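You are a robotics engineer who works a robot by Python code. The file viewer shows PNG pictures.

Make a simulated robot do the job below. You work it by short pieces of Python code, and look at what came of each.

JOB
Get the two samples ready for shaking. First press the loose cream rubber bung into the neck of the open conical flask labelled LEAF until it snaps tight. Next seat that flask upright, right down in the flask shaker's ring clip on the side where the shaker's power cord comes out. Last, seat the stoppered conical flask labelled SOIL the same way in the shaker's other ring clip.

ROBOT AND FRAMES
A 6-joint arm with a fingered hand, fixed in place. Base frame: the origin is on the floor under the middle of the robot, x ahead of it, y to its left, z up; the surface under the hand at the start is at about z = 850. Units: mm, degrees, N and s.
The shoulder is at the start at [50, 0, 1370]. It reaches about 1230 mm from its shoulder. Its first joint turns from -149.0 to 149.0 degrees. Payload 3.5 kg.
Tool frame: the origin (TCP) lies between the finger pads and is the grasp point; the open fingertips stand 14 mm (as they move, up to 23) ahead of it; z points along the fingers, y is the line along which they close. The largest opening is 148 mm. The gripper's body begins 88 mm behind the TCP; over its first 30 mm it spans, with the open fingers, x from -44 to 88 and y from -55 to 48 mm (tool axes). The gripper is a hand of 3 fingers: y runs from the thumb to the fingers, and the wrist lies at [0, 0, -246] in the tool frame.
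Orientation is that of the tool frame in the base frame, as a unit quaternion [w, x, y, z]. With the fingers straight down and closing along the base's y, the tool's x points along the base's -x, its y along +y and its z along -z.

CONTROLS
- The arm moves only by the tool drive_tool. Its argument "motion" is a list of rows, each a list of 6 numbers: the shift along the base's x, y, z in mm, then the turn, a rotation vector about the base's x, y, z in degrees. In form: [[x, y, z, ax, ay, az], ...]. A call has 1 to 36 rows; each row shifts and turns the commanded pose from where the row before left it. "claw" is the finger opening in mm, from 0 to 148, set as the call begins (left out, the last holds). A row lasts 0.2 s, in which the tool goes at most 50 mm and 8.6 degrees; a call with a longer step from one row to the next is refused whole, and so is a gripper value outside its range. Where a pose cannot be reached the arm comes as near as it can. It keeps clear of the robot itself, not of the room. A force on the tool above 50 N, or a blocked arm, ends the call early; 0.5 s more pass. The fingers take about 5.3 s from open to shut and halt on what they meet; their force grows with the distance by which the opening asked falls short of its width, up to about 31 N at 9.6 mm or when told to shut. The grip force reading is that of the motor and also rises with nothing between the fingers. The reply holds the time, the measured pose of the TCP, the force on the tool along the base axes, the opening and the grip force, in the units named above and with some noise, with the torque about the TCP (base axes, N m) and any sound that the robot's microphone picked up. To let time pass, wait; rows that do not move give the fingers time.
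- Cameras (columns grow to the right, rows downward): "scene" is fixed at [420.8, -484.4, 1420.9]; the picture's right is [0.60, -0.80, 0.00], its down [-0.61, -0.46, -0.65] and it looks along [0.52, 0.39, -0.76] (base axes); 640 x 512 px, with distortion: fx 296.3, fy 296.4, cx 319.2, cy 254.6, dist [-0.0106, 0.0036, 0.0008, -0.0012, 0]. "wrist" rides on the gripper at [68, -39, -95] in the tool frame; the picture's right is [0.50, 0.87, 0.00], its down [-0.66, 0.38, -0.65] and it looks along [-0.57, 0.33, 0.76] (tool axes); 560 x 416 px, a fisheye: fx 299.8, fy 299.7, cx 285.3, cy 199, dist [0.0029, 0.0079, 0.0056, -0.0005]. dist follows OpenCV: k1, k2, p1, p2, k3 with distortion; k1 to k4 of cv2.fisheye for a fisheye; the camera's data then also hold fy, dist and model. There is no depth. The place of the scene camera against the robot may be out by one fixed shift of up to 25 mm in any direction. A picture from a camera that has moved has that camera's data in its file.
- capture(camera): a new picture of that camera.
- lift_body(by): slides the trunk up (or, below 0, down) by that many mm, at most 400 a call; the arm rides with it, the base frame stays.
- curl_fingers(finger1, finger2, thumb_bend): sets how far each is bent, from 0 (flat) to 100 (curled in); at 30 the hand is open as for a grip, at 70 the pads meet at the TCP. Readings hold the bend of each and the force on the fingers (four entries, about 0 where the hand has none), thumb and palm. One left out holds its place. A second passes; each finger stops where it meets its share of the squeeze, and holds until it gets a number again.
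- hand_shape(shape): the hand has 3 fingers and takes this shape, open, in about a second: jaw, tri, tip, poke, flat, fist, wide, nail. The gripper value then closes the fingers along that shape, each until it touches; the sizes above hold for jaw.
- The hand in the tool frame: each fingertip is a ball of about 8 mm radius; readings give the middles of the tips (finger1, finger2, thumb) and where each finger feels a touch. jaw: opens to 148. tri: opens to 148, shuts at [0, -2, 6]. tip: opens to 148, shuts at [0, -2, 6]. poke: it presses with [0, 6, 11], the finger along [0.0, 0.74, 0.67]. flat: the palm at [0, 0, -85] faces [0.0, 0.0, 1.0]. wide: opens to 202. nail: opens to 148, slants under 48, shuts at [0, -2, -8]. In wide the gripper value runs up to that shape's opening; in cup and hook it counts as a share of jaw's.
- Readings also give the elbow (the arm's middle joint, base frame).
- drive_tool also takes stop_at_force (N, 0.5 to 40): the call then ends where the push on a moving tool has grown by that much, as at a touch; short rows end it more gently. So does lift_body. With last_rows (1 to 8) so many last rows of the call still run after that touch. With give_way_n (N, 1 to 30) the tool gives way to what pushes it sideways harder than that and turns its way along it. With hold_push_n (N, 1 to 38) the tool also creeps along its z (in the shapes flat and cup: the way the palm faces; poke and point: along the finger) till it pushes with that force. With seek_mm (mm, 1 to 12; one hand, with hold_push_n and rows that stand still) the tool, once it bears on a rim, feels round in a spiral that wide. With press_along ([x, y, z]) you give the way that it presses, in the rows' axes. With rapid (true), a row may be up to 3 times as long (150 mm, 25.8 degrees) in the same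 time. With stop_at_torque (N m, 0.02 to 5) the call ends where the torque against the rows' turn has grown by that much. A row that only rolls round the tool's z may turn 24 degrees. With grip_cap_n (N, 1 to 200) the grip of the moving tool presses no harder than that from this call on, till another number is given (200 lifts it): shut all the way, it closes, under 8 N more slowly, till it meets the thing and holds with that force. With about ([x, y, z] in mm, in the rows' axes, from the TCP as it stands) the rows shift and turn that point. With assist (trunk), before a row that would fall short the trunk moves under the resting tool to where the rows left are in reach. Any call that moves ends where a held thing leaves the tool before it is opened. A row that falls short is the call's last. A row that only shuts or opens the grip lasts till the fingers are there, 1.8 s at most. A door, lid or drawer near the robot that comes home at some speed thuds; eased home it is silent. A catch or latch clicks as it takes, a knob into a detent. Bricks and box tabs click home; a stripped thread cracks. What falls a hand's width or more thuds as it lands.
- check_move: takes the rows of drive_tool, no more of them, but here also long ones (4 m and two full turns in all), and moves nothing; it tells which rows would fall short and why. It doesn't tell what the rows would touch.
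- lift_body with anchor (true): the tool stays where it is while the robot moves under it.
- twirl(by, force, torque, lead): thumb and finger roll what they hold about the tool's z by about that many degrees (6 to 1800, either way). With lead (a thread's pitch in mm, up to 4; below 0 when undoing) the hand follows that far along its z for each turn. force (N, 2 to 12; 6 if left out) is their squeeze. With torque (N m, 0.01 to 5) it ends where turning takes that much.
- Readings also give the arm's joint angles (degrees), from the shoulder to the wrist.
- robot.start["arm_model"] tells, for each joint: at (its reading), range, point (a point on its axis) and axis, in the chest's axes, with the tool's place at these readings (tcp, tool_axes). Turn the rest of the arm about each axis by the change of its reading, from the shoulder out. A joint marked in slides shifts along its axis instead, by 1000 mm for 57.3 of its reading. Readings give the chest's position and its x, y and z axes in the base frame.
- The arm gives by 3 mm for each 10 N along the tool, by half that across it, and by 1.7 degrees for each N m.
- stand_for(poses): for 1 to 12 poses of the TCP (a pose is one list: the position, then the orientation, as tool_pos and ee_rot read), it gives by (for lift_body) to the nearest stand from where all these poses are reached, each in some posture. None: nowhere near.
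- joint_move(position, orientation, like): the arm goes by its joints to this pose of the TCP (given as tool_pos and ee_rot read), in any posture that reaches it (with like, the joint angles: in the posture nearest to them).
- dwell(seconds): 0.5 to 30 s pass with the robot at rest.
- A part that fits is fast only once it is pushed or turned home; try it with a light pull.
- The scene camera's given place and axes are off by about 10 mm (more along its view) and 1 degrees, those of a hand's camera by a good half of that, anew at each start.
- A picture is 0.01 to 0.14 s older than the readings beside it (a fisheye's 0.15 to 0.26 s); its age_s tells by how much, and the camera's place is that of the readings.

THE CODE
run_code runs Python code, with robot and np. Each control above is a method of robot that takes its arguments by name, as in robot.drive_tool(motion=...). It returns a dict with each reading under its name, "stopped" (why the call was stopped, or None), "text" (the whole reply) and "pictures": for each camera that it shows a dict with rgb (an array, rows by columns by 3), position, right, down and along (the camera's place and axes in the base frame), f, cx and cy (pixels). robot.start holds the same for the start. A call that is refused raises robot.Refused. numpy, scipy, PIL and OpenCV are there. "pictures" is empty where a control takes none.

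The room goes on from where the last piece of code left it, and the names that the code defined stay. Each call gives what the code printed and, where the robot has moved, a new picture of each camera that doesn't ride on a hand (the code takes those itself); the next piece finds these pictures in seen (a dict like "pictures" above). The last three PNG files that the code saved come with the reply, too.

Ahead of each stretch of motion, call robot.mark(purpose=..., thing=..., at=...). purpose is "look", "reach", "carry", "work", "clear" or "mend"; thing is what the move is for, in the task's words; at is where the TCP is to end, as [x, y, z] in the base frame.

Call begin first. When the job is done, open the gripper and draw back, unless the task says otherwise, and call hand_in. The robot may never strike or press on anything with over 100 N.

Request:
begin()

```text
The code runs in /workdir/runs/start0.
clock: 0.0
tool_pos: [636.5, 37.7, 1123.3]
ee_rot: [0.0, 0.0, 1.0, 0.0]
ft_force: [-0.1, -0.5, 0.9]
moment: [-0.03, 0.02, -0.02]
width: 147.9
gripper_force: 0.1
shape: jaw
bend: [30.0, 30.0, 30.0]
finger forces: [0.1, 0.1, 0.0, 0.1, 0.0, 0.1]
fingertips: [[70.4, 40.8, 5.9], [-71.2, 41.2, 5.6], [0.1, -82.6, 5.9]]
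joint angles: [-3.6, 0.0, 4.5, 4.0, 0.0, -90.0, -86.4]
elbow: [537.3, 32.2, 1367.5]
trunk travel left (down, up): [-885.0, 85.0]
chest position: [-0.4, -0.6, 1368.9]
chest axes: [[1.0, -0.0004, 0.0], [0.0004, 1.0, -0.0001], [0.0, 0.0001, 1.0]]
at 0 s; pictures: scene
```

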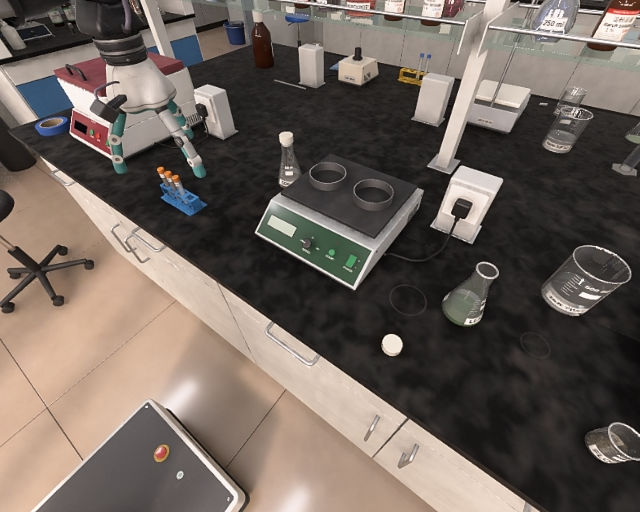

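```python
import cv2
from PIL import Image
print(robot.start.keys())
print(robot.start['arm_model'])
s=robot.capture(camera='scene'); w=robot.capture(camera='wrist')
S0=s['pictures']['scene']; W0=w['pictures']['wrist']
print({k:v for k,v in S0.items() if k!='rgb'})
print({k:v for k,v in W0.items() if k!='rgb'})
def save(p,name,box=None,sc=2):
    im=Image.fromarray(p['rgb'])
    if box: im=im.crop(box)
    im=im.resize((int(im.width*sc),int(im.height*sc)),Image.BICUBIC); im.save(name)
save(S0,'a.png',(240,110,460,300),5)
save(S0,'b.png',(360,240,540,380),6)
save(W0,'c.png',None,2)
```

```text
dict_keys(['stopped', 'text', 'clock', 'tool_pos', 'ee_rot', 'ft_force', 'moment', 'width', 'gripper_force', 'shape', 'bend', 'finger forces', 'fingertips', 'joint angles', 'elbow', 'trunk travel left (down, up)', 'chest position', 'chest axes', 'pictures', 'arm_model'])
{'at': [-3.57, 0.0, 4.49, 3.97, 0.0, -90.0, -86.41], 'range': [[-147.0, 147.0], [0.0, 0.0], [0.0, 16.0], [0.0, 16.0], [-164.0, 164.0], [-115.0, 115.0], [-172.0, 172.0]], 'point': [[50.0, -0.1, -109.9], [50.0, -0.1, 0.1], [447.6, 24.7, 0.1], [536.7, 30.3, 0.1], [536.7, 30.3, 0.1], [636.5, 36.5, 0.1], [636.5, 36.5, -64.9]], 'axis': [[0.0, 0.0001, -1.0], [0.0, 0.0, 0.0], [0.9981, 0.0622, 0.0], [0.9981, 0.0622, 0.0], [0.9981, 0.0622, 0.0], [0.0622, -0.9981, 0.0], [0.0, 0.0, -1.0]], 'slides': [False, False, True, True, False, False, False], 'tcp': [636.5, 36.5, -245.6], 'tool_axes': [[-1.0, 0.0005, 0.0], [0.0005, 1.0, 0.0], [0.0, 0.0, -1.0]]}
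{'position': array([ 420.8, -484.4, 1420.9]), 'right': array([ 0.6005, -0.7996,  0.    ]), 'down': array([-0.6093, -0.4575, -0.6477]), 'along': array([ 0.5179,  0.3889, -0.7619]), 'f': 296.3, 'cx': 319.2, 'cy': 254.6, 'fy': 296.4, 'dist': array([-0.0106,  0.0036,  0.0008, -0.0012,  0.    ]), 'model': 'radial', 'age_s': 0.106}
{'position': array([ 570.8,   -3.1, 1219.2]), 'right': array([-5.003e-01,  8.659e-01,  1.000e-04]), 'down': array([0.6552, 0.3786, 0.6538]), 'along': array([ 0.566 ,  0.3271, -0.7567]), 'f': 299.8, 'cx': 285.3, 'cy': 199.0, 'fy': 299.7, 'dist': array([ 0.0029,  0.0079,  0.0056, -0.0005]), 'model': 'fisheye', 'age_s': 0.228}
at 0 s; pictures: a.png, b.png, c.png
```

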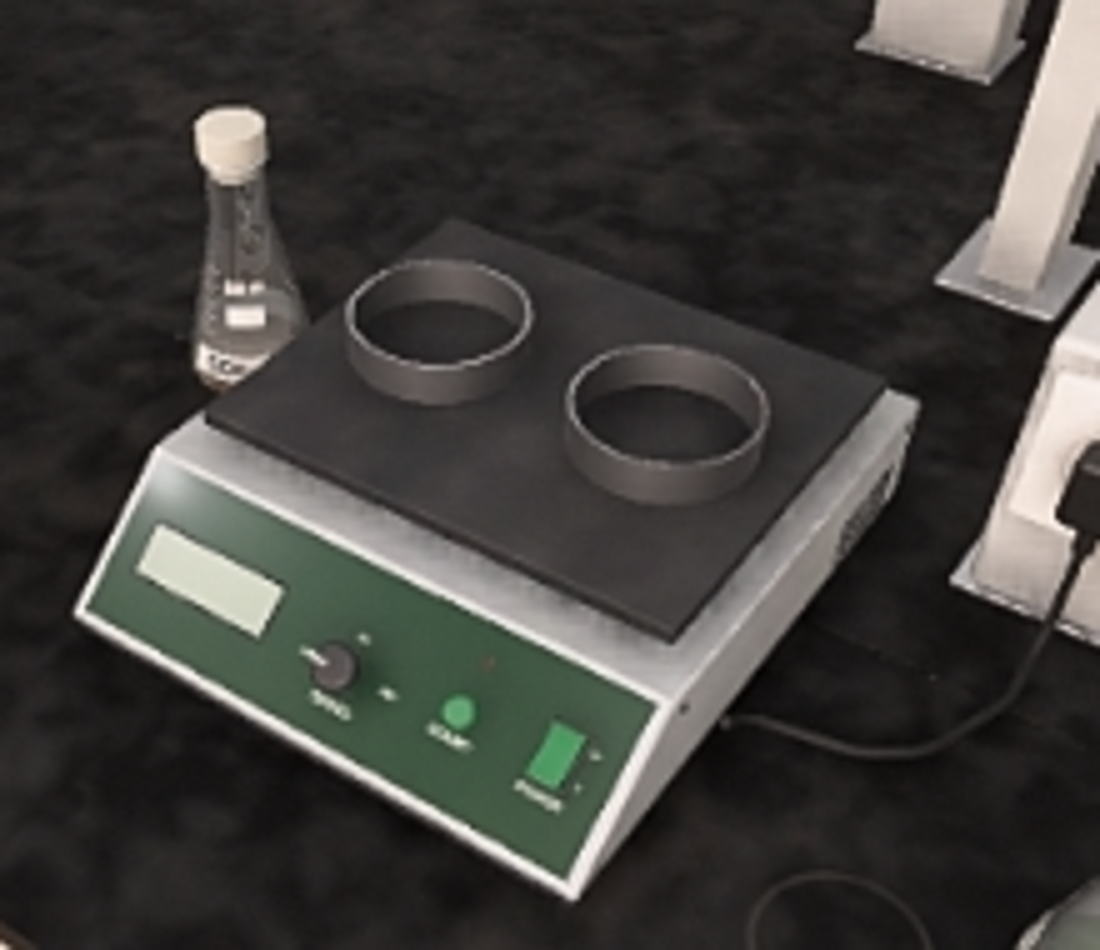

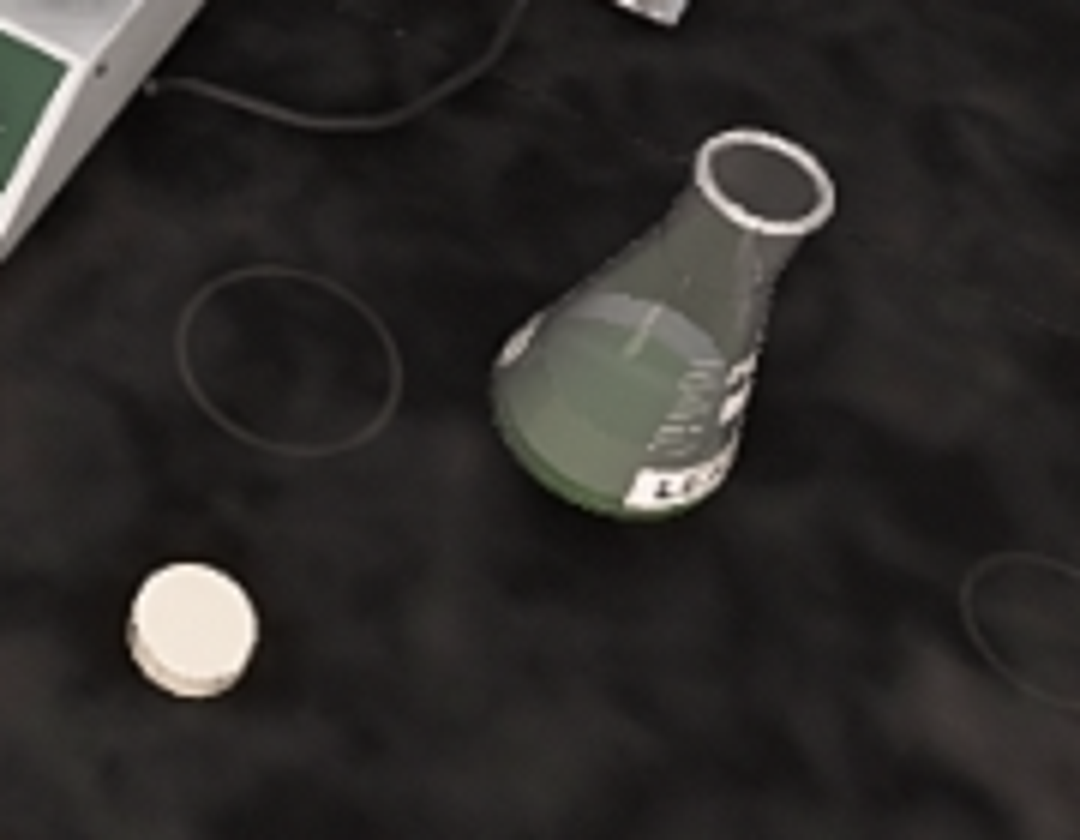

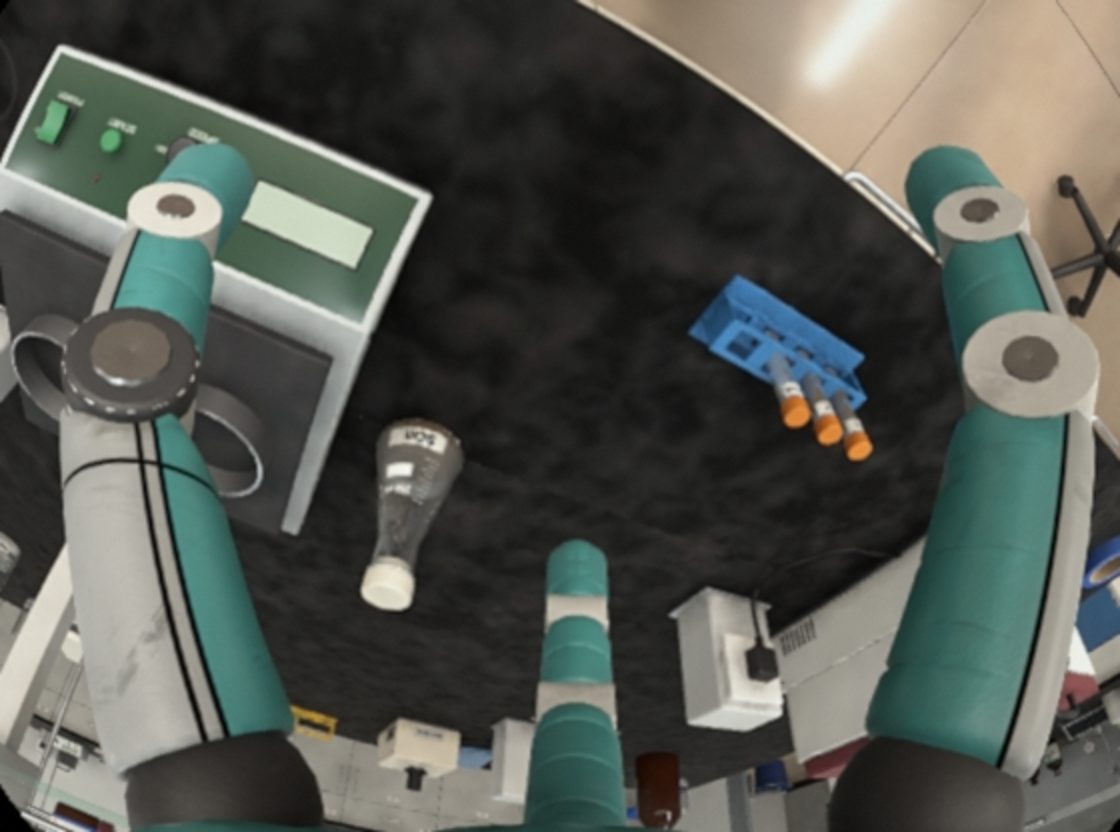

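```python
from scipy.spatial.transform import Rotation as Rot
from scipy.optimize import least_squares
np.set_printoptions(precision=2,suppress=True,linewidth=150)
def K(p): return np.array([[p['f'],0,p['cx']],[0,p['fy'],p['cy']],[0,0,1.]])
def Rm(p): return np.array([p['right'],p['down'],p['along']]).T
def ray(p,u,v):
    pt=np.array([[[u,v]]],float)
    if p['model']=='fisheye':
        x=(u-p['cx'])/p['f']; y=(v-p['cy'])/p['fy']; td=np.hypot(x,y); k=p['dist']; t=td
        for i in range(20): t=td/(1+k[0]*t**2+k[1]*t**4+k[2]*t**6+k[3]*t**8)
        d=np.array([np.sin(t)*x/max(td,1e-9),np.sin(t)*y/max(td,1e-9),np.cos(t)])
    else:
        n=cv2.undistortPoints(pt,K(p),np.array(p['dist']))[0,0]; d=np.array([n[0],n[1],1])
    d=Rm(p)@d; return d/np.linalg.norm(d)
def hit(p,u,v,z):
    d=ray(p,u,v); o=np.array(p['position']); return o+d*(z-o[2])/d[2]
def proj(p,X):
    X=np.atleast_2d(np.array(X,float)); c=(X-p['position'])@Rm(p)
    if p['model']=='fisheye':
        r=np.hypot(c[:,0],c[:,1]); t=np.arctan2(r,c[:,2]); k=p['dist']; td=t*(1+k[0]*t**2+k[1]*t**4+k[2]*t**6+k[3]*t**8)
        return np.stack([p['cx']+p['f']*td*c[:,0]/r,p['cy']+p['fy']*td*c[:,1]/r],1)
    return cv2.projectPoints(c,np.zeros(3),np.zeros(3),K(p),np.array(p['dist']))[0][:,0]
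def tri(obs):
    A=np.zeros((3,3));b=np.zeros(3)
    for p,u,v in obs:
        d=ray(p,u,v);M=np.eye(3)-np.outer(d,d);A+=M;b+=M@p['position']
    X=np.linalg.solve(A,b)
    return X,[float(np.linalg.norm(np.cross(X-p['position'],ray(p,u,v)))) for p,u,v in obs]
def A(x,y): return (240+x/5-.5,110+y/5-.5)
def B(x,y): return (360+x/6-.5,240+y/6-.5)
def C(x,y): return (x/2-.5,y/2-.5)
for n,a,c in [('soil top',A(230,125),C(387,592)),('FL bottom',A(75,612),C(432,194)),('FR bottom',A(575,900),C(60,45)),('FL top',A(158,447),C(365,334)),('plat FL',A(206,415),C(331,360)),('start',A(459,712),C(111,141)),('disp',A(160,523),C(356,268)),('disp2',A(135,567),C(372,231))]:
    print(n,tri([(S0,*a),(W0,*c)]))
for z in (850,870,880,890): print('bung',hit(S0,*B(195,620),z))
for z in (950,960,970,980,990): print('leaf',hit(S0,*B(765,181),z))
print(hit(S0,*B(615,420),855))
for z in (930,950,970): print('rings',hit(S0,*A(440,312),z),hit(S0,*A(668,405),z),hit(S0,*A(566,405),z),hit(S0,*A(769,410),z))
# fingertips in scene
R0=Rot.from_quat([0,1,0,0]).as_matrix()
for t in robot.start['fingertips']: print(proj(S0,np.array(robot.start['tool_pos'])+R0@t))
save(S0,'a.png',(70,50,250,230),6)
```

```text
soil top (array([1004.88,   76.08,  990.17]), [10.688390422921245, 10.688390422920966])
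FL bottom (array([748.67, -13.96, 858.26]), [12.680967205643505, 12.68096720564341])
FR bottom (array([ 752.22, -323.89,  858.38]), [13.746294223362767, 13.746294223362995])
FL top (array([829.03, -13.63, 916.36]), [10.351856288948865, 10.351856288948932])
plat FL (array([852.67, -27.89, 927.75]), [11.29259336626636, 11.292593366266699])
start (array([ 786.95, -235.75,  894.17]), [12.705873307153436, 12.705873307153338])
disp (array([799.54, -37.14, 896.35]), [11.485460916431531, 11.485460916431583])
disp2 (array([776.83, -37.88, 883.47]), [11.264471645724813, 11.264471645724676])
bung [ 710.27 -451.15  850.  ]
bung [ 700.12 -452.31  870.  ]
bung [ 695.05 -452.89  880.  ]
bung [ 689.98 -453.48  890.  ]
leaf [ 911.82 -537.41  950.  ]
leaf [ 901.39 -536.28  960.  ]
leaf [ 890.96 -535.15  970.  ]
leaf [ 880.54 -534.03  980.  ]
leaf [ 870.11 -532.9   990.  ]
[ 866.9  -537.64  855.  ]
rings [1016.63  -66.73  930.  ] [1020.56 -214.09  930.  ] [ 987.72 -170.56  930.  ] [1049.3  -259.24  930.  ]
rings [992.36 -83.75 950.  ] [ 996.12 -225.1   950.  ] [ 964.62 -183.35  950.  ] [1023.7  -268.42  950.  ]
rings [ 968.08 -100.76  970.  ] [ 971.69 -236.11  970.  ] [ 941.52 -196.13  970.  ] [ 998.09 -277.59  970.  ]
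[[115.11 170.71]]
[[181.82 138.12]]
[[191.35 176.44]]
at 0 s; pictures: a.png
```

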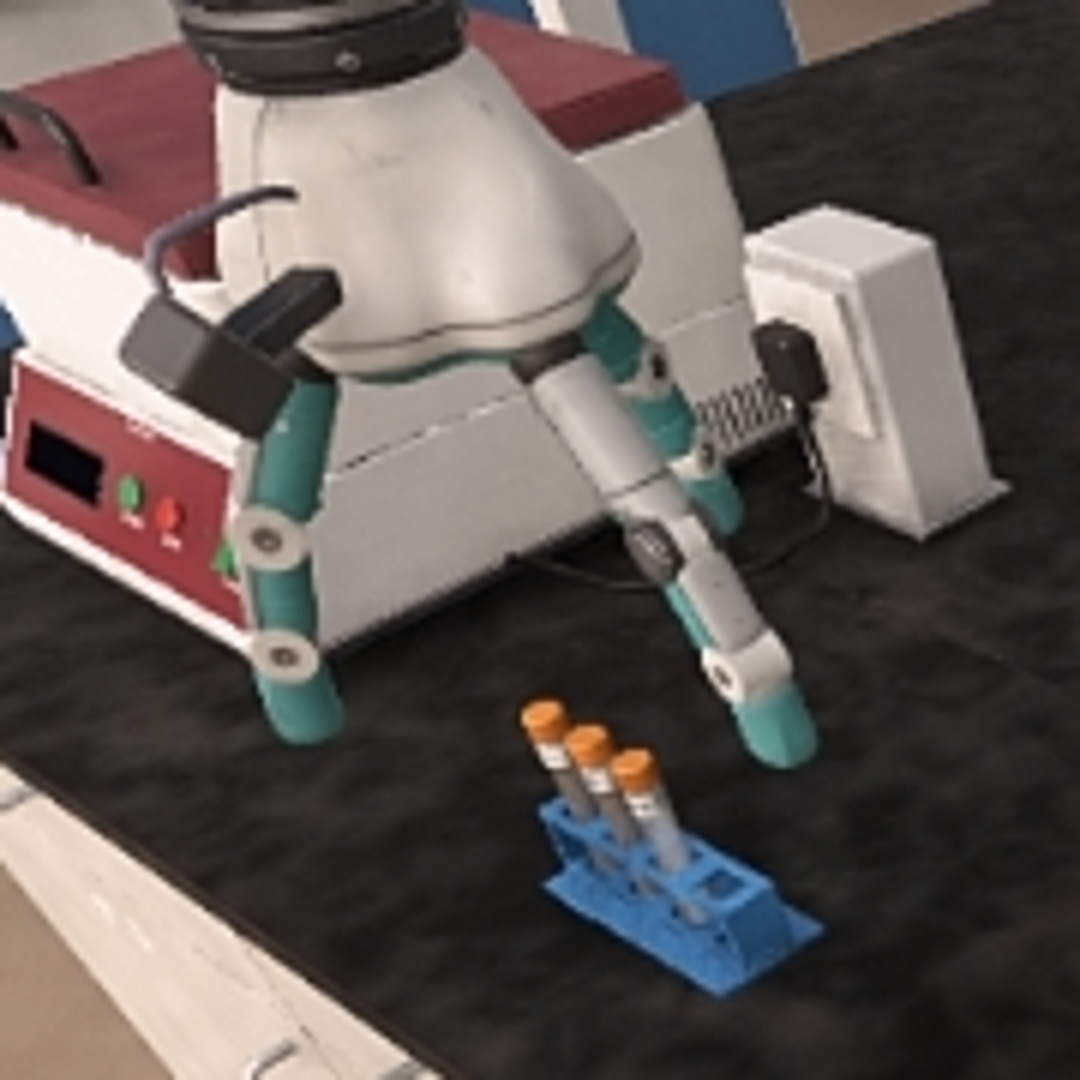

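```python
print('post',hit(S0,443,166,850),'socket',hit(S0,432,226,850),hit(S0,473,243,850))
last=robot.start
def Rq(q): return Rot.from_quat([q[1],q[2],q[3],q[0]])
def Ryaw(y): return Rot.from_euler('z',y,degrees=True)*Rot.from_quat([0,1,0,0])
def show(r):
    print({k:r[k] for k in ('stopped','clock','tool_pos','ee_rot','ft_force','moment','width','gripper_force','finger forces','fingertips','joint angles') if k in r})
def rows_to(p,yaw=None,step=40,ease=True):
    p0=np.array(last['tool_pos']); d=np.array(p,float)-p0
    rv=np.zeros(3) if yaw is None else (Ryaw(yaw)*Rq(last['ee_rot']).inv()).as_rotvec(degrees=True)
    n=max(1,int(np.ceil(max(np.linalg.norm(d)/step,np.linalg.norm(rv)/7))))
    w=np.ones(n)
    if ease and n>=2: w=np.r_[.5,np.ones(n-1),.5]
    w=w/w.sum()
    return [list(map(float,np.r_[d*k,rv*k])) for k in w]
def drive(rows,**k):
    global last
    last=robot.drive_tool(motion=rows,**k); return last
def go(p,yaw=None,step=40,**k):
    r=drive(rows_to(p,yaw,step),**k); show(r); return r
def cap(c='wrist'):
    r=robot.capture(camera=c); p=r['pictures'][c]; p['tp']=r.get('tool_pos'); p['q']=r.get('ee_rot'); p['tips']=r.get('fingertips'); return p
print(s.keys())
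robot.mark(purpose='reach',thing='cream rubber bung',at=[700,-452,880])
go([668,-207,1075],-19)
W1=cap(); W1=cap(); S1=cap('scene')
save(W1,'c.png')
```

```text
post [1379.76 -292.61  850.  ] socket [1079.14 -379.99  850.  ] [1083.81 -492.14  850.  ]
dict_keys(['stopped', 'text', 'taken', 'pictures'])
{'stopped': None, 'clock': 0.6, 'tool_pos': [637.8, 27.8, 1123.7], 'ee_rot': [0.0, 0.004, 1.0, -0.001], 'ft_force': [1.1, -0.1, 0.3], 'moment': [-0.02, -0.02, 0.01], 'width': 147.9, 'gripper_force': 0.0, 'finger forces': [0.0, 0.0, 0.0, 0.1, 0.0, 0.0], 'fingertips': [[70.4, 40.8, 5.9], [-71.2, 41.2, 5.6], [0.1, -82.6, 5.9]], 'joint angles': [-2.8, 0.0, 4.5, 4.0, 0.0, -90.0, -86.7]}
at 1 s; pictures: scene, c.png
```

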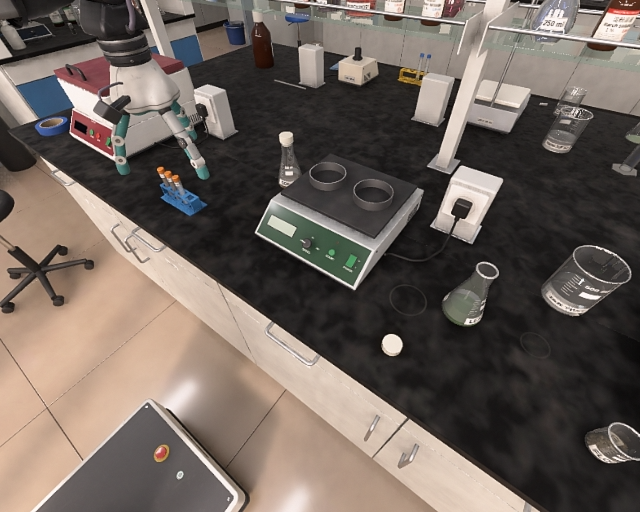

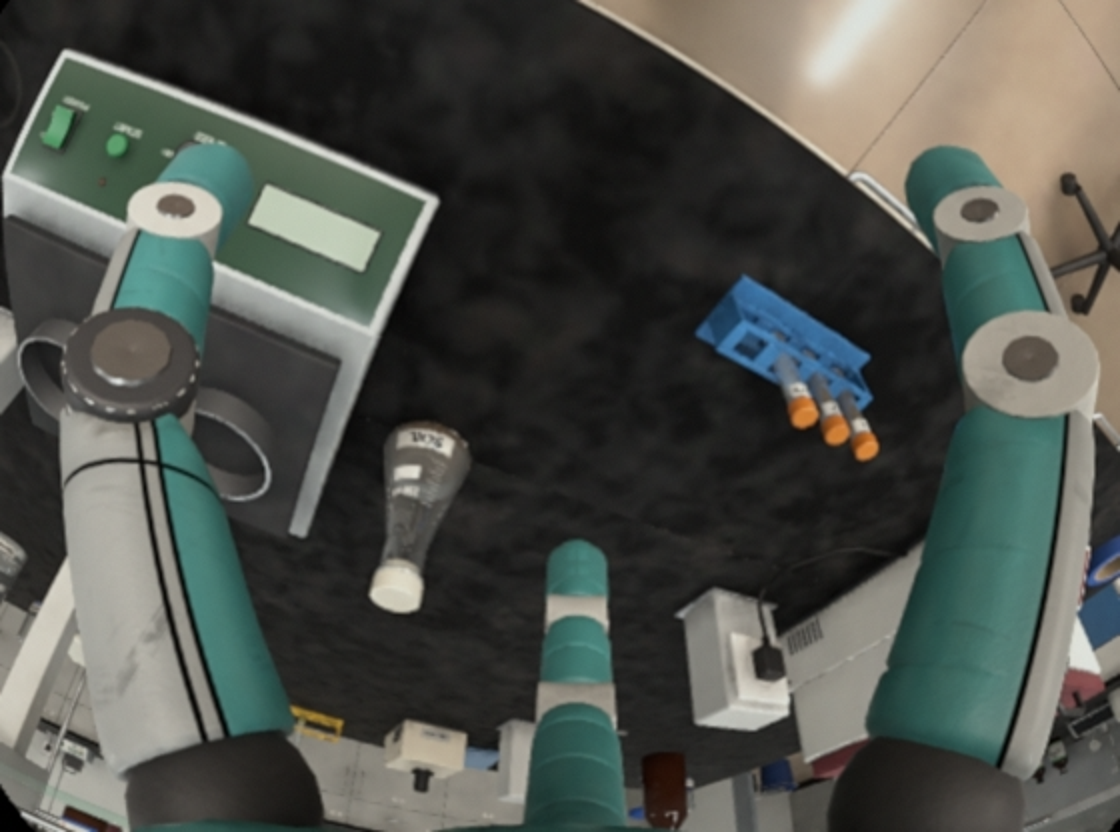

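```python
print(last['text'])
rows=rows_to([668,-207,1075],-19); print(np.array(rows))
print(robot.check_move(motion=rows)['text'])
print(robot.check_move(motion=rows_to([668,-207,1123.5],-19))['text'])
def quat(y):
    q=Ryaw(y).as_quat(); return [float(q[3]),float(q[0]),float(q[1]),float(q[2])]
for p in ([668,-207,1075],[700,-452,880],[870,-537,1000],[996,-225,1100],[1005,76,970]):
    print(p,robot.stand_for(poses=[p+quat(-19)])['text'])
```

```text
clock: 0.6
tool_pos: [637.8, 27.8, 1123.7]
ee_rot: [0.0, 0.004, 1.0, -0.001]
ft_force: [1.1, -0.1, 0.3]
moment: [-0.02, -0.02, 0.01]
width: 147.9
gripper_force: 0.0
shape: jaw
bend: [30.0, 30.0, 30.0]
finger forces: [0.0, 0.0, 0.0, 0.1, 0.0, 0.0]
fingertips: [[70.4, 40.8, 5.9], [-71.2, 41.2, 5.6], [0.1, -82.6, 5.9]]
joint angles: [-2.8, 0.0, 4.5, 4.0, 0.0, -90.0, -86.7]
elbow: [538.5, 22.6, 1368.5]
out of reach, approached as far as the arm can: row 1 (row 1: the arm can't take that pose from this posture; short by 9.0 mm and 1.0 degrees)
joints allow a turn about the tool's z of: [250.0, -80.0]
trunk travel left (down, up): [-885.0, 85.0]
chest position: [-0.4, -0.9, 1368.9]
chest axes: [[1.0, 0.0001, 0.0], [-0.0001, 1.0, 0.0002], [0.0, -0.0002, 1.0]]
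[[  2.16 -16.77  -3.48   0.01  -0.    -1.32]
 [  4.31 -33.54  -6.96   0.02  -0.    -2.65]
 [  4.31 -33.54  -6.96   0.02  -0.    -2.65]
 [  4.31 -33.54  -6.96   0.02  -0.    -2.65]
 [  4.31 -33.54  -6.96   0.02  -0.    -2.65]
 [  4.31 -33.54  -6.96   0.02  -0.    -2.65]
 [  4.31 -33.54  -6.96   0.02  -0.    -2.65]
 [  2.16 -16.77  -3.48   0.01  -0.    -1.32]]
would fall short: row 1, 2, 3, 4, 5, 6, 7, 8 (row 1: the arm can't take that pose from this posture; short by 9.0 mm and 1.0 degrees; the last pose is in reach with the trunk moved by -50.0 mm; with assist the robot looks for a place from which the rows are in reach)
fingertips at the last pose, as now bent (base frame): [[614.0, -145.0, 1069.0], [748.0, -192.0, 1069.0], [641.0, -285.0, 1068.0]]
every row is in reach
fingertips at the last pose, as now bent (base frame): [[614.0, -145.0, 1118.0], [748.0, -192.0, 1118.0], [641.0, -285.0, 1117.0]]
[668, -207, 1075] by: None
[700, -452, 880] by: None
[870, -537, 1000] by: None
[996, -225, 1100] by: None
[1005, 76, 970] by: None
at 1 s; pictures: scene
```

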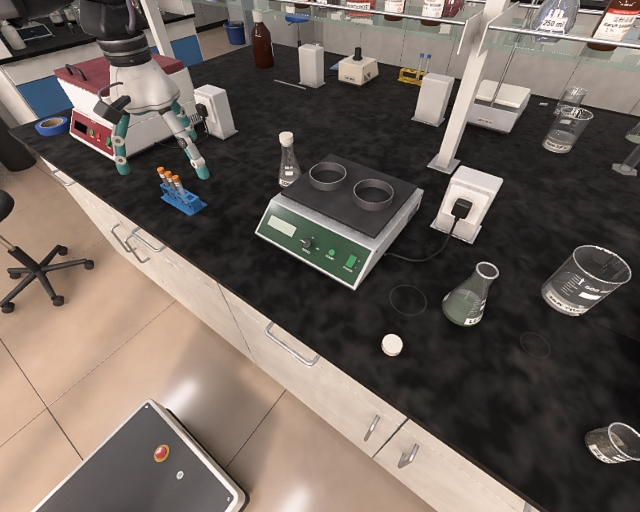

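```python
for rows in ([[0,0,-1,0,0,0]],[[0,0,-2,0,0,0]],[[0,0,-5,0,0,0]],[[0,0,-20,0,0,0]],[[0,0,5,0,0,0]],[[0,0,20,0,0,0]],[[0,0,-1,0,0,0]]*20):
    print(rows[0],len(rows),robot.check_move(motion=rows)['text'].split('\n')[0])
for p in ([700,-452],[870,-537],[996,-225],[1020,-225],[1030,-225],[1005,76],[1040,76]):
    print(p,robot.check_move(motion=rows_to(p+[last['tool_pos'][2]],-19))['text'].split('\n')[0])
for z in (1123.5,1103.5,1073.5,1023.5):
    print(robot.stand_for(poses=[[668,-207,z]+quat(-19)])['text'])
```

```text
[0, 0, -1, 0, 0, 0] 1 every row is in reach
[0, 0, -2, 0, 0, 0] 1 every row is in reach
[0, 0, -5, 0, 0, 0] 1 would fall short: row 1 (row 1: the arm can't take that pose from this posture; short by 5.0 mm and 0.0 degrees; no clear posture reaches the last pose from here; with assist the robot looks for a place from which the rows are in reach)
[0, 0, -20, 0, 0, 0] 1 would fall short: row 1 (row 1: the arm can't take that pose from this posture; short by 20.0 mm and 0.0 degrees; no clear posture reaches the last pose from here; with assist the robot looks for a place from which the rows are in reach)
[0, 0, 5, 0, 0, 0] 1 would fall short: row 1 (row 1: the arm can't take that pose from this posture; short by 5.0 mm and 0.0 degrees; no clear posture reaches the last pose from here; with assist the robot looks for a place from which the rows are in reach)
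[0, 0, 20, 0, 0, 0] 1 would fall short: row 1 (row 1: the arm can't take that pose from this posture; short by 20.0 mm and 0.0 degrees; no clear posture reaches the last pose from here; with assist the robot looks for a place from which the rows are in reach)
[0, 0, -1, 0, 0, 0] 20 would fall short: row 3, 6, 16, 19 (row 3: the arm can't take that pose from this posture; short by 3.0 mm and 0.0 degrees; no clear posture reaches the last pose from here; with assist the robot looks for a place from which the rows are in reach)
[700, -452] every row is in reach
[870, -537] would fall short: row 16 (row 16: the arm is stretched; short by 20.0 mm and 1.0 degrees; another posture of the arm reaches the last pose; with assist the robot looks for a place from which the rows are in reach)
[996, -225] every row is in reach
[1020, -225] would fall short: row 13 (row 13: joint 2, 3 at its end (1 is at the shoulder); short by 4.0 mm and 0.0 degrees; no clear posture reaches the last pose from here; with assist the robot looks for a place from which the rows are in reach)
[1030, -225] would fall short: row 13 (row 13: joint 2, 3 at its end (1 is at the shoulder); short by 14.0 mm and 1.0 degrees; no clear posture reaches the last pose from here; with assist the robot looks for a place from which the rows are in reach)
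[1005, 76] every row is in reach
[1040, 76] every row is in reach
by: 0.0
by: None
by: None
by: -100.0
at 1 s; pictures: scene
```

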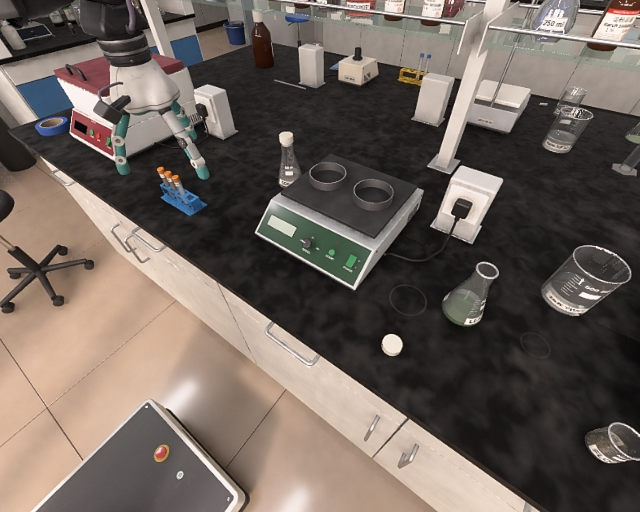

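```python
def yaw_of(r):
    M=(Rq(r['ee_rot'])*Ryaw(0).inv()).as_rotvec(degrees=True); return M
def rows_xy(p,yaw=None,step=40,ease=True):
    p0=np.array(last['tool_pos']); d=np.r_[np.array(p[:2],float)-p0[:2],0]
    rv=np.zeros(3)
    if yaw is not None: rv[2]=yaw-yaw_of(last)[2]
    n=max(1,int(np.ceil(max(np.linalg.norm(d)/step,np.linalg.norm(rv)/7))))
    w=np.ones(n)
    if ease and n>=2: w=np.r_[.5,np.ones(n-1),.5]
    w=w/w.sum()
    return [list(map(float,np.r_[d*k,rv*k])) for k in w]
def show(r):
    skip=('shape','elbow','chest','trunk travel','joints allow')
    print(' | '.join(l for l in r['text'].split('\n') if not l.startswith(skip)))
def go(p,yaw=None,step=40,**k):
    rows=rows_xy(p,yaw,step); t=robot.check_move(motion=rows)['text']
    if not t.startswith('every row'): print('NOT MOVED',t); raise RuntimeError('reach')
    r=drive(rows,**k); show(r); return r
def lift(by,**k):
    global last
    last=robot.lift_body(by=float(by),**k); show(last); return last
import time
def cap(c='wrist',n=1):
    ps=[robot.capture(camera=c)['pictures'][c] for i in range(n+1)][1:]
    p=dict(ps[-1]); p['rgb']=np.mean([q['rgb'] for q in ps],0).round().astype(np.uint8)
    for k in ('position','right','down','along'): p[k]=np.mean([q[k] for q in ps],0)
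    p['tp']=np.array(last['tool_pos']); p['q']=last['ee_rot']; p['tips']=np.array(last['fingertips']); return p
go([668,-207],-19)
W2=cap(n=4); S2=cap('scene',4)
save(W2,'c.png')
```

```text
clock: 1.4 | tool_pos: [643.1, -12.2, 1124.9] | ee_rot: [0.0, 0.031, 1.0, 0.0] | ft_force: [-0.1, 0.6, -0.8] | moment: [-0.01, -0.01, 0.0] | width: 147.9 | gripper_force: 0.1 | bend: [30.0, 30.0, 30.0] | finger forces: [0.1, 0.0, 0.0, 0.0, 0.0, 0.0] | fingertips: [[70.4, 40.8, 5.9], [-71.2, 41.2, 5.6], [0.1, -82.6, 5.9]] | joint angles: [1.2, 0.0, 4.6, 4.1, 0.0, -90.0, -87.7] | out of reach, approached as far as the arm can: row 2 (row 2: the arm can't take that pose from this posture; short by 20.0 mm and 2.0 degrees)
at 1 s; pictures: scene, c.png
```

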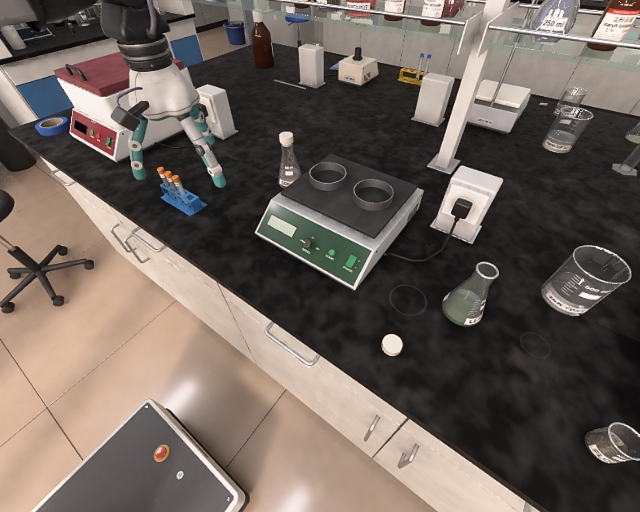

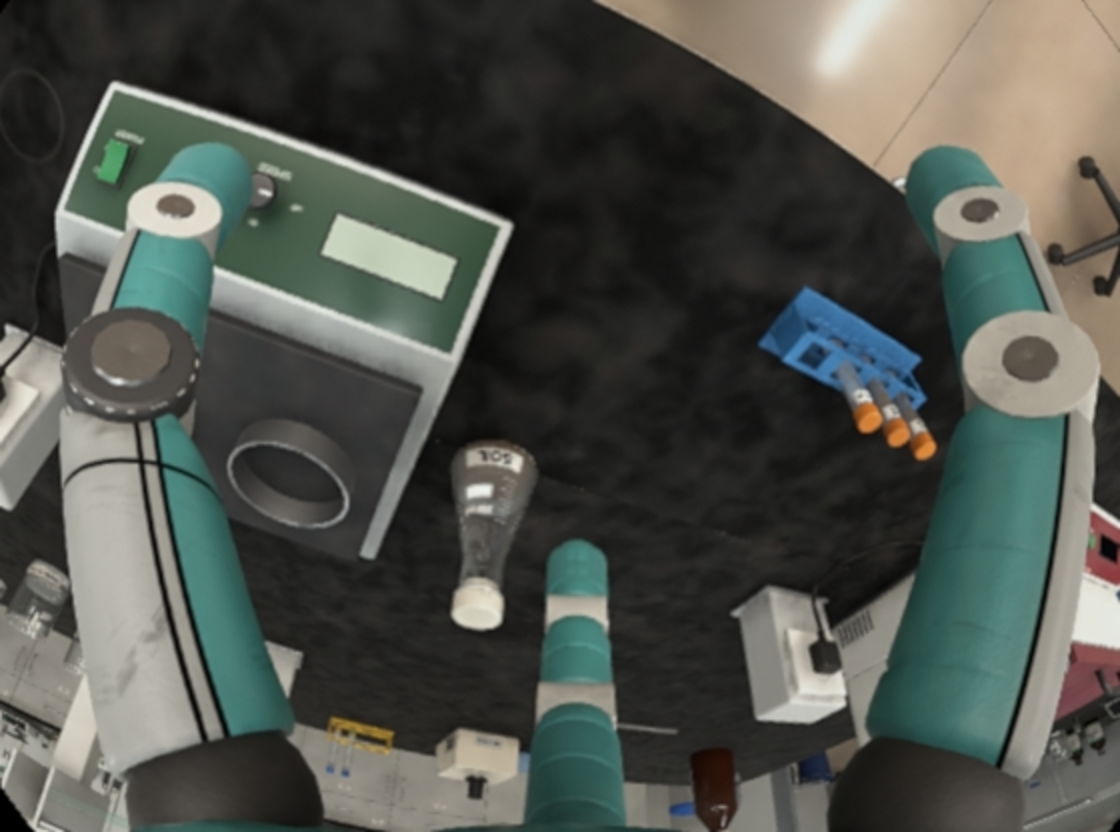

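```python
print(last['text'])
def chk(rows): return robot.check_move(motion=rows)['text']
for dz in (-3,-2.5,-2,-1.5,-1,0,1,1.5,2,2.5,3,4):
    print(dz,chk([[0,0,dz,0,0,0]]).replace('\n',' ')[:250])
for step in (48,40,30,20,10):
  for dz in (-1,0,1):
    rows=rows_xy([668,-207],-19,step); rows[0][2]=dz
    print(step,dz,chk(rows).split('\n')[0][:150])
```

```text
clock: 1.4
tool_pos: [643.1, -12.2, 1124.9]
ee_rot: [0.0, 0.031, 1.0, 0.0]
ft_force: [-0.1, 0.6, -0.8]
moment: [-0.01, -0.01, 0.0]
width: 147.9
gripper_force: 0.1
shape: jaw
bend: [30.0, 30.0, 30.0]
finger forces: [0.1, 0.0, 0.0, 0.0, 0.0, 0.0]
fingertips: [[70.4, 40.8, 5.9], [-71.2, 41.2, 5.6], [0.1, -82.6, 5.9]]
joint angles: [1.2, 0.0, 4.6, 4.1, 0.0, -90.0, -87.7]
elbow: [541.9, -12.2, 1371.8]
out of reach, approached as far as the arm can: row 2 (row 2: the arm can't take that pose from this posture; short by 20.0 mm and 2.0 degrees)
joints allow a turn about the tool's z of: [260.0, -80.0]
trunk travel left (down, up): [-885.0, 85.0]
chest position: [-0.4, -0.4, 1368.9]
chest axes: [[1.0, 0.0, 0.0], [0.0, 1.0, -0.0002], [0.0, 0.0002, 1.0]]
-3 would fall short: row 1 (row 1: the arm can't take that pose from this posture; short by 4.0 mm and 0.0 degrees; no clear posture reaches the last pose from here; with assist the robot looks for a place from which the rows are in reach) fingertips at
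-2.5 would fall short: row 1 (row 1: the arm can't take that pose from this posture; short by 3.0 mm and 0.0 degrees; no clear posture reaches the last pose from here; with assist the robot looks for a place from which the rows are in reach) fingertips at
-2 every row is in reach fingertips at the last pose, as now bent (base frame): [[574.0, 34.0, 1112.0], [716.0, 25.0, 1112.0], [637.0, -93.0, 1112.0]]
-1.5 every row is in reach fingertips at the last pose, as now bent (base frame): [[574.0, 34.0, 1112.0], [716.0, 25.0, 1112.0], [637.0, -93.0, 1112.0]]
-1 every row is in reach fingertips at the last pose, as now bent (base frame): [[574.0, 34.0, 1113.0], [716.0, 25.0, 1113.0], [637.0, -93.0, 1113.0]]
0 every row is in reach fingertips at the last pose, as now bent (base frame): [[574.0, 34.0, 1114.0], [716.0, 25.0, 1114.0], [637.0, -93.0, 1114.0]]
1 every row is in reach fingertips at the last pose, as now bent (base frame): [[574.0, 34.0, 1115.0], [716.0, 25.0, 1115.0], [637.0, -93.0, 1115.0]]
1.5 every row is in reach fingertips at the last pose, as now bent (base frame): [[574.0, 34.0, 1115.0], [716.0, 25.0, 1115.0], [637.0, -93.0, 1115.0]]
2 every row is in reach fingertips at the last pose, as now bent (base frame): [[574.0, 34.0, 1116.0], [716.0, 25.0, 1116.0], [637.0, -93.0, 1116.0]]
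2.5 every row is in reach fingertips at the last pose, as now bent (base frame): [[574.0, 34.0, 1116.0], [716.0, 25.0, 1116.0], [637.0, -93.0, 1116.0]]
3 every row is in reach fingertips at the last pose, as now bent (base frame): [[574.0, 34.0, 1117.0], [716.0, 25.0, 1117.0], [637.0, -93.0, 1117.0]]
4 would fall short: row 1 (row 1: the arm can't take that pose from this posture; short by 3.0 mm and 0.0 degrees; another posture of the arm reaches the last pose; with assist the robot looks for a place from which the rows are in reach) fingertips at
48 -1 would fall short: row 3 (row 3: the arm can't take that pose from this posture; short by 41.0 mm and 3.0 degrees; no clear posture reaches the last po
48 0 would fall short: row 3 (row 3: the arm can't take that pose from this posture; short by 10.0 mm and 1.0 degrees; no clear posture reaches the last po
48 1 would fall short: row 5 (row 5: the arm can't take that pose from this posture; short by 40.0 mm and 3.0 degrees; no clear posture reaches the last po
40 -1 would fall short: row 3 (row 3: the arm can't take that pose from this posture; short by 41.0 mm and 3.0 degrees; no clear posture reaches the last po
40 0 would fall short: row 3 (row 3: the arm can't take that pose from this posture; short by 10.0 mm and 1.0 degrees; no clear posture reaches the last po
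40 1 would fall short: row 5 (row 5: the arm can't take that pose from this posture; short by 40.0 mm and 3.0 degrees; no clear posture reaches the last po
30 -1 would fall short: row 3 (row 3: the arm can't take that pose from this posture; short by 29.0 mm and 2.0 degrees; no clear posture reaches the last po
30 0 would fall short: row 3 (row 3: the arm can't take that pose from this posture; short by 10.0 mm and 1.0 degrees; no clear posture reaches the last po
30 1 would fall short: row 5 (row 5: the arm can't take that pose from this posture; short by 28.0 mm and 2.0 degrees; no clear posture reaches the last po
20 -1 would fall short: row 2, 5 (row 2: the arm can't take that pose from this posture; short by 10.0 mm and 1.0 degrees; no clear posture reaches the last
20 0 would fall short: row 3 (row 3: the arm can't take that pose from this posture; short by 10.0 mm and 1.0 degrees; no clear posture reaches the last po
20 1 would fall short: row 5 (row 5: the arm can't take that pose from this posture; short by 20.0 mm and 2.0 degrees; no clear posture reaches the last po
10 -1 would fall short: row 2, 7 (row 2: the arm can't take that pose from this posture; short by 10.0 mm and 1.0 degrees; no clear posture reaches the last
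10 0 would fall short: row 3 (row 3: the arm can't take that pose from this posture; short by 10.0 mm and 1.0 degrees; no clear posture reaches the last po
10 1 would fall short: row 5 (row 5: the arm can't take that pose from this posture; short by 10.0 mm and 1.0 degrees; no clear posture reaches the last po
at 1 s; pictures: scene
```

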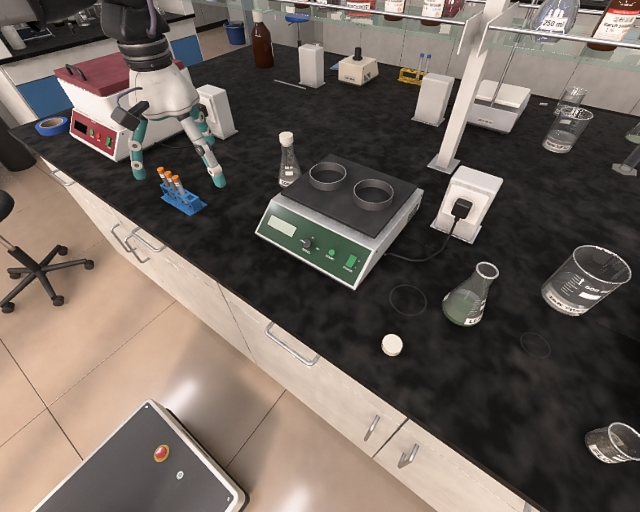

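```python
import re
def c1(rows):
    t=chk(rows); 
    return t.split('\n')[0].split(';')[0][:70]+' '+''.join(re.findall(r'short by [\d.]+ mm',t))+' '+t.split('\n')[-1][-26:]
for i in range(3): print('zeros',c1([[0]*6]*12))
for i in range(3): print('zero1',c1([[0]*6]))
for dz in (-2,-1,-.5,-.2,.2,.5,1,2): print(dz,c1([[0,0,dz,0,0,0]]*30))
for tot in (-4,-2,0,2,3,4,5,6,8,10):
    rows=rows_xy([668,-207],-19,40)
    for r in rows: r[2]=tot/len(rows)
    print('tot',tot,c1(rows))
for dz in (-2,0,2,4,6):
    print('long',dz,c1([[25,-195,dz,0,0,-15]]))
for z in np.arange(1116,1132,1.):
    print(z,robot.stand_for(poses=[[668,-207,float(z)]+quat(-19)])['text'],end='; ')
```

```text
zeros every row is in reach  ], [637.0, -93.0, 1114.0]]
zeros every row is in reach  ], [637.0, -93.0, 1114.0]]
zeros every row is in reach  ], [637.0, -93.0, 1114.0]]
zero1 every row is in reach  ], [637.0, -93.0, 1114.0]]
zero1 every row is in reach  ], [637.0, -93.0, 1114.0]]
zero1 every row is in reach  ], [637.0, -93.0, 1114.0]]
-2 would fall short: row 5, 7, 9, 11, 13, 15, 17, 19, 21, 23, 25, 27, 30  short by 5.0 mm ], [637.0, -93.0, 1054.0]]
-1 would fall short: row 2, 4, 9, 16, 19, 22, 26 (row 2: the arm can't ta short by 4.0 mm ], [637.0, -93.0, 1084.0]]
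-0.5 would fall short: row 5, 28 (row 5: the arm can't take that pose from  short by 3.0 mm ], [637.0, -93.0, 1099.0]]
-0.2 would fall short: row 3 (row 3: the arm can't take that pose from this short by 3.0 mm ], [637.0, -93.0, 1108.0]]
0.2 every row is in reach  ], [637.0, -93.0, 1120.0]]
0.5 every row is in reach  ], [637.0, -93.0, 1129.0]]
1 would fall short: row 7, 13, 16, 25, 29 (row 7: the arm can't take tha short by 3.0 mm ], [637.0, -93.0, 1144.0]]
2 would fall short: row 3, 5, 7, 9, 11, 13, 15, 17, 19, 21, 23, 25, 27,  short by 3.0 mm ], [637.0, -93.0, 1174.0]]
tot -4 would fall short: row 2, 4, 6 (row 2: the arm can't take that pose fro short by 10.0 mm , [640.0, -284.0, 1110.0]]
tot -2 would fall short: row 3, 5 (row 3: the arm can't take that pose from t short by 30.0 mm , [640.0, -284.0, 1112.0]]
tot 0 would fall short: row 3 (row 3: the arm can't take that pose from this short by 10.0 mm , [640.0, -284.0, 1114.0]]
tot 2 would fall short: row 5 (row 5: the arm can't take that pose from this short by 30.0 mm , [640.0, -284.0, 1116.0]]
tot 3 every row is in reach  , [640.0, -284.0, 1117.0]]
tot 4 every row is in reach  , [640.0, -284.0, 1118.0]]
tot 5 every row is in reach  , [640.0, -284.0, 1119.0]]
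tot 6 every row is in reach  , [640.0, -284.0, 1120.0]]
tot 8 would fall short: row 6 (row 6: the arm can't take that pose from this short by 10.0 mm , [640.0, -284.0, 1122.0]]
tot 10 would fall short: row 4 (row 4: the arm can't take that pose from this short by 39.0 mm , [640.0, -284.0, 1124.0]]
long -2 would fall short: row 1 (row 1: the arm can't take that pose from this short by 87.0 mm , [641.0, -284.0, 1112.0]]
long 0 would fall short: row 1 (row 1: the arm can't take that pose from this short by 62.0 mm , [641.0, -284.0, 1114.0]]
long 2 every row is in reach  , [641.0, -284.0, 1116.0]]
long 4 every row is in reach  , [641.0, -284.0, 1118.0]]
long 6 would fall short: row 1 (row 1: the arm can't take that pose from this short by 24.0 mm , [641.0, -284.0, 1120.0]]
1116.0 by: None; 1117.0 by: None; 1118.0 by: None; 1119.0 by: None; 1120.0 by: None; 1121.0 by: None; 1122.0 by: None; 1123.0 by: 0.0; 1124.0 by: 0.0; 1125.0 by: 0.0; 1126.0 by: None; 1127.0 by: None; 1128.0 by: None; 1129.0 by: None; 1130.0 by: None; 1131.0 by: None;
at 1 s; pictures: scene
```

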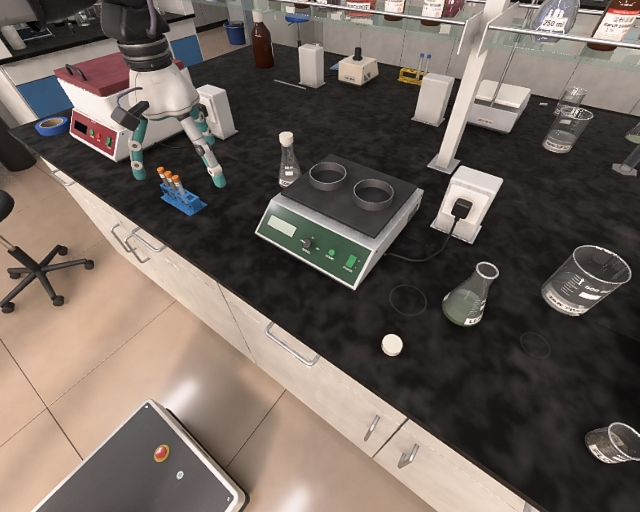

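```python
def plan(p,yaw=None,step=40,ease=True):
    base=rows_xy(p,yaw,step,ease); ok=[]
    def mk(t): return [r[:2]+[float(t)/len(base)]+r[3:] for r in base]
    for t in np.arange(-8,8.01,.5):
        if chk(mk(t)).startswith('every row'): ok.append(t)
    if not ok: print(chk(base)); raise RuntimeError('reach')
    t=ok[len(ok)//2]; print('z window',ok[0],ok[-1],len(ok),'use',t)
    return mk(t)
def go(p,yaw=None,step=40,**k):
    r=drive(plan(p,yaw,step),**k); show(r); return r
go([668,-207],-19)
W3=cap(n=4); S3=cap('scene',4)
save(W3,'c.png')
print(c1([[0]*6]))
```

```text
z window 3.0 7.5 10 use 5.5
clock: 3.2 | tool_pos: [667.7, -207.4, 1123.9] | ee_rot: [0.001, 0.167, 0.986, -0.001] | ft_force: [-0.1, 0.4, -0.6] | moment: [0.02, -0.01, -0.03] | width: 147.9 | gripper_force: 0.1 | bend: [30.0, 30.0, 30.0] | finger forces: [0.0, 0.1, 0.0, 0.0, 0.0, 0.0] | fingertips: [[70.4, 40.8, 5.9], [-71.2, 41.2, 5.6], [0.1, -82.6, 5.9]] | joint angles: [18.4, 0.0, 6.3, 5.8, -0.1, -89.9, -89.2]
every row is in reach  , [640.0, -284.0, 1119.0]]
at 3 s; pictures: scene, c.png
```

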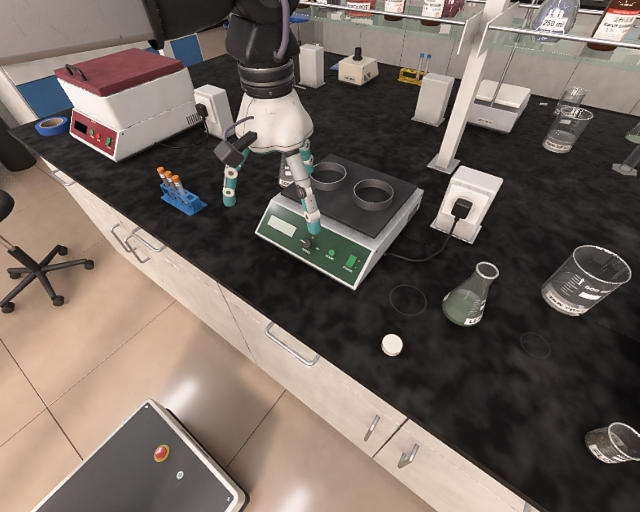

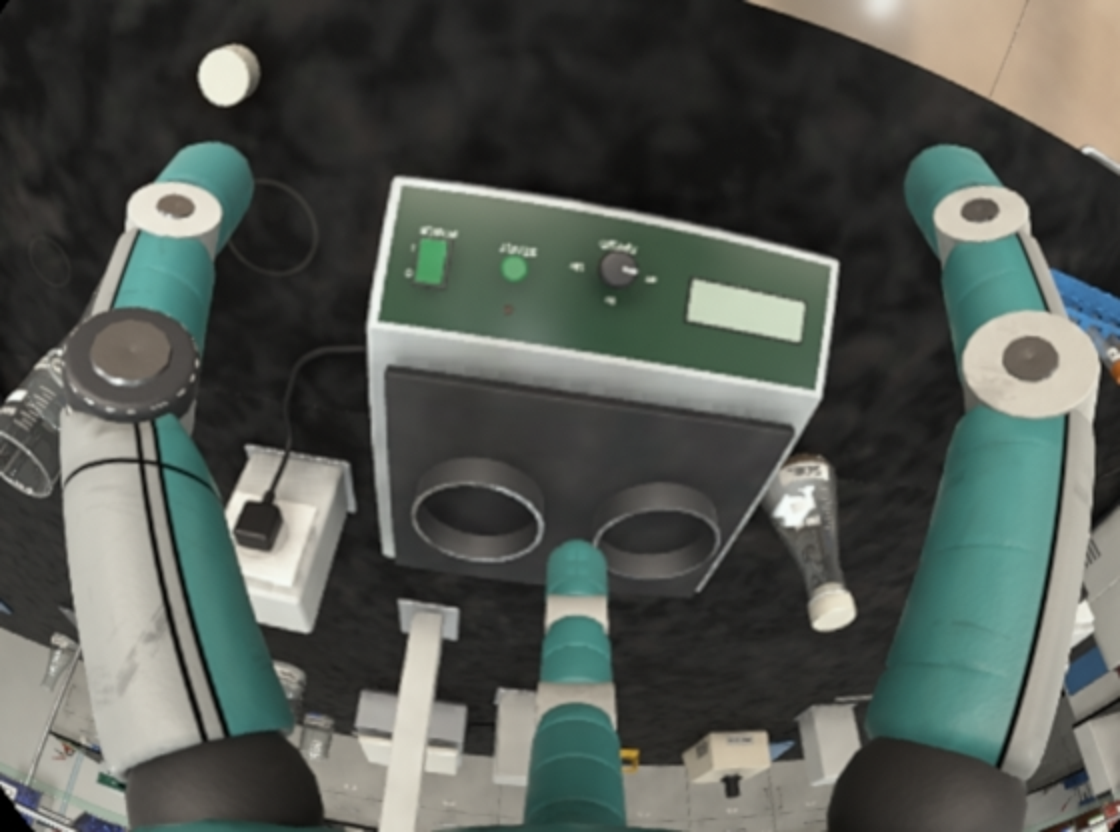

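```python
pts={
'soil top':[('S0',A(230,125)),('W0',C(387,592)),('W2',C(477,610)),('W3',C(833,612))],
'FLb':[('S0',A(75,612)),('W0',C(432,194)),('W2',C(513,224)),('W3',C(838,261))],
'FRb':[('S0',A(575,900)),('W0',C(60,45)),('W2',C(113,82)),('W3',C(394,177))],
'platFL':[('S0',A(206,415)),('W0',C(331,360)),('W2',C(421,392)),('W3',C(793,431))],
'start':[('S0',A(459,712)),('W0',C(111,141)),('W3',C(514,269))],
'disp':[('S0',A(160,523)),('W0',C(356,268)),('W2',C(441,298)),('W3',C(801,341))],
'disp2':[('S0',A(135,567)),('W0',C(372,231)),('W2',C(457,261)),('W3',C(805,302))],
'disp3':[('S0',A(261,638)),('W0',C(261,181)),('W2',C(338,213)),('W3',C(692,280))],
'disp4':[('S0',A(284,591)),('W0',C(244,222)),('W2',C(321,254)),('W3',C(687,322))],
'bung':[('S0',B(195,620)),('W3',C(225,77))],
}
for n,o in pts.items():
    w=[(globals()[k],*uv) for k,uv in o if k[0]=='W']
    if len(w)>1: print(n,*tri(w))
for z in (870,880,890): print(hit(W3,*C(225,77),z))
save(W3,'a.png',(80,5,150,75),12)
save(W2,'b.png',(205,210,285,325),9)
```

```text
soil top [ 961.84   67.34 1000.7 ] [1.187763757746866, 2.2318136032768794, 1.044113055741636]
FLb [726.44 -11.21 875.91] [0.44726714044779775, 1.1963629286032909, 0.7729909115584243]
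FRb [ 730.39 -306.46  869.64] [1.5488555331582052, 1.2352084709756084, 0.3210006259092811]
platFL [823.41 -25.99 943.16] [0.11773078939953953, 1.6606666467308286, 1.7658978701608123]
start [ 765.25 -222.68  904.25] [0.4925933757756523, 0.4925933757754915]
disp [772.55 -34.45 914.28] [1.2537258591535205, 1.7312610228705974, 0.4892099574227085]
disp2 [753.08 -34.6  898.75] [1.7663726094238588, 1.149957859321017, 0.624708661894434]
disp3 [ 754.79 -113.41  895.22] [1.3229523061430462, 2.2433854842452017, 0.9409066191302065]
disp4 [ 776.63 -112.78  910.69] [1.8004999991685862, 2.550834354897896, 0.8086654193358186]
[ 670.74 -422.31  870.  ]
[ 668.45 -416.54  880.  ]
[ 666.16 -410.76  890.  ]
at 3 s; pictures: a.png, b.png
```

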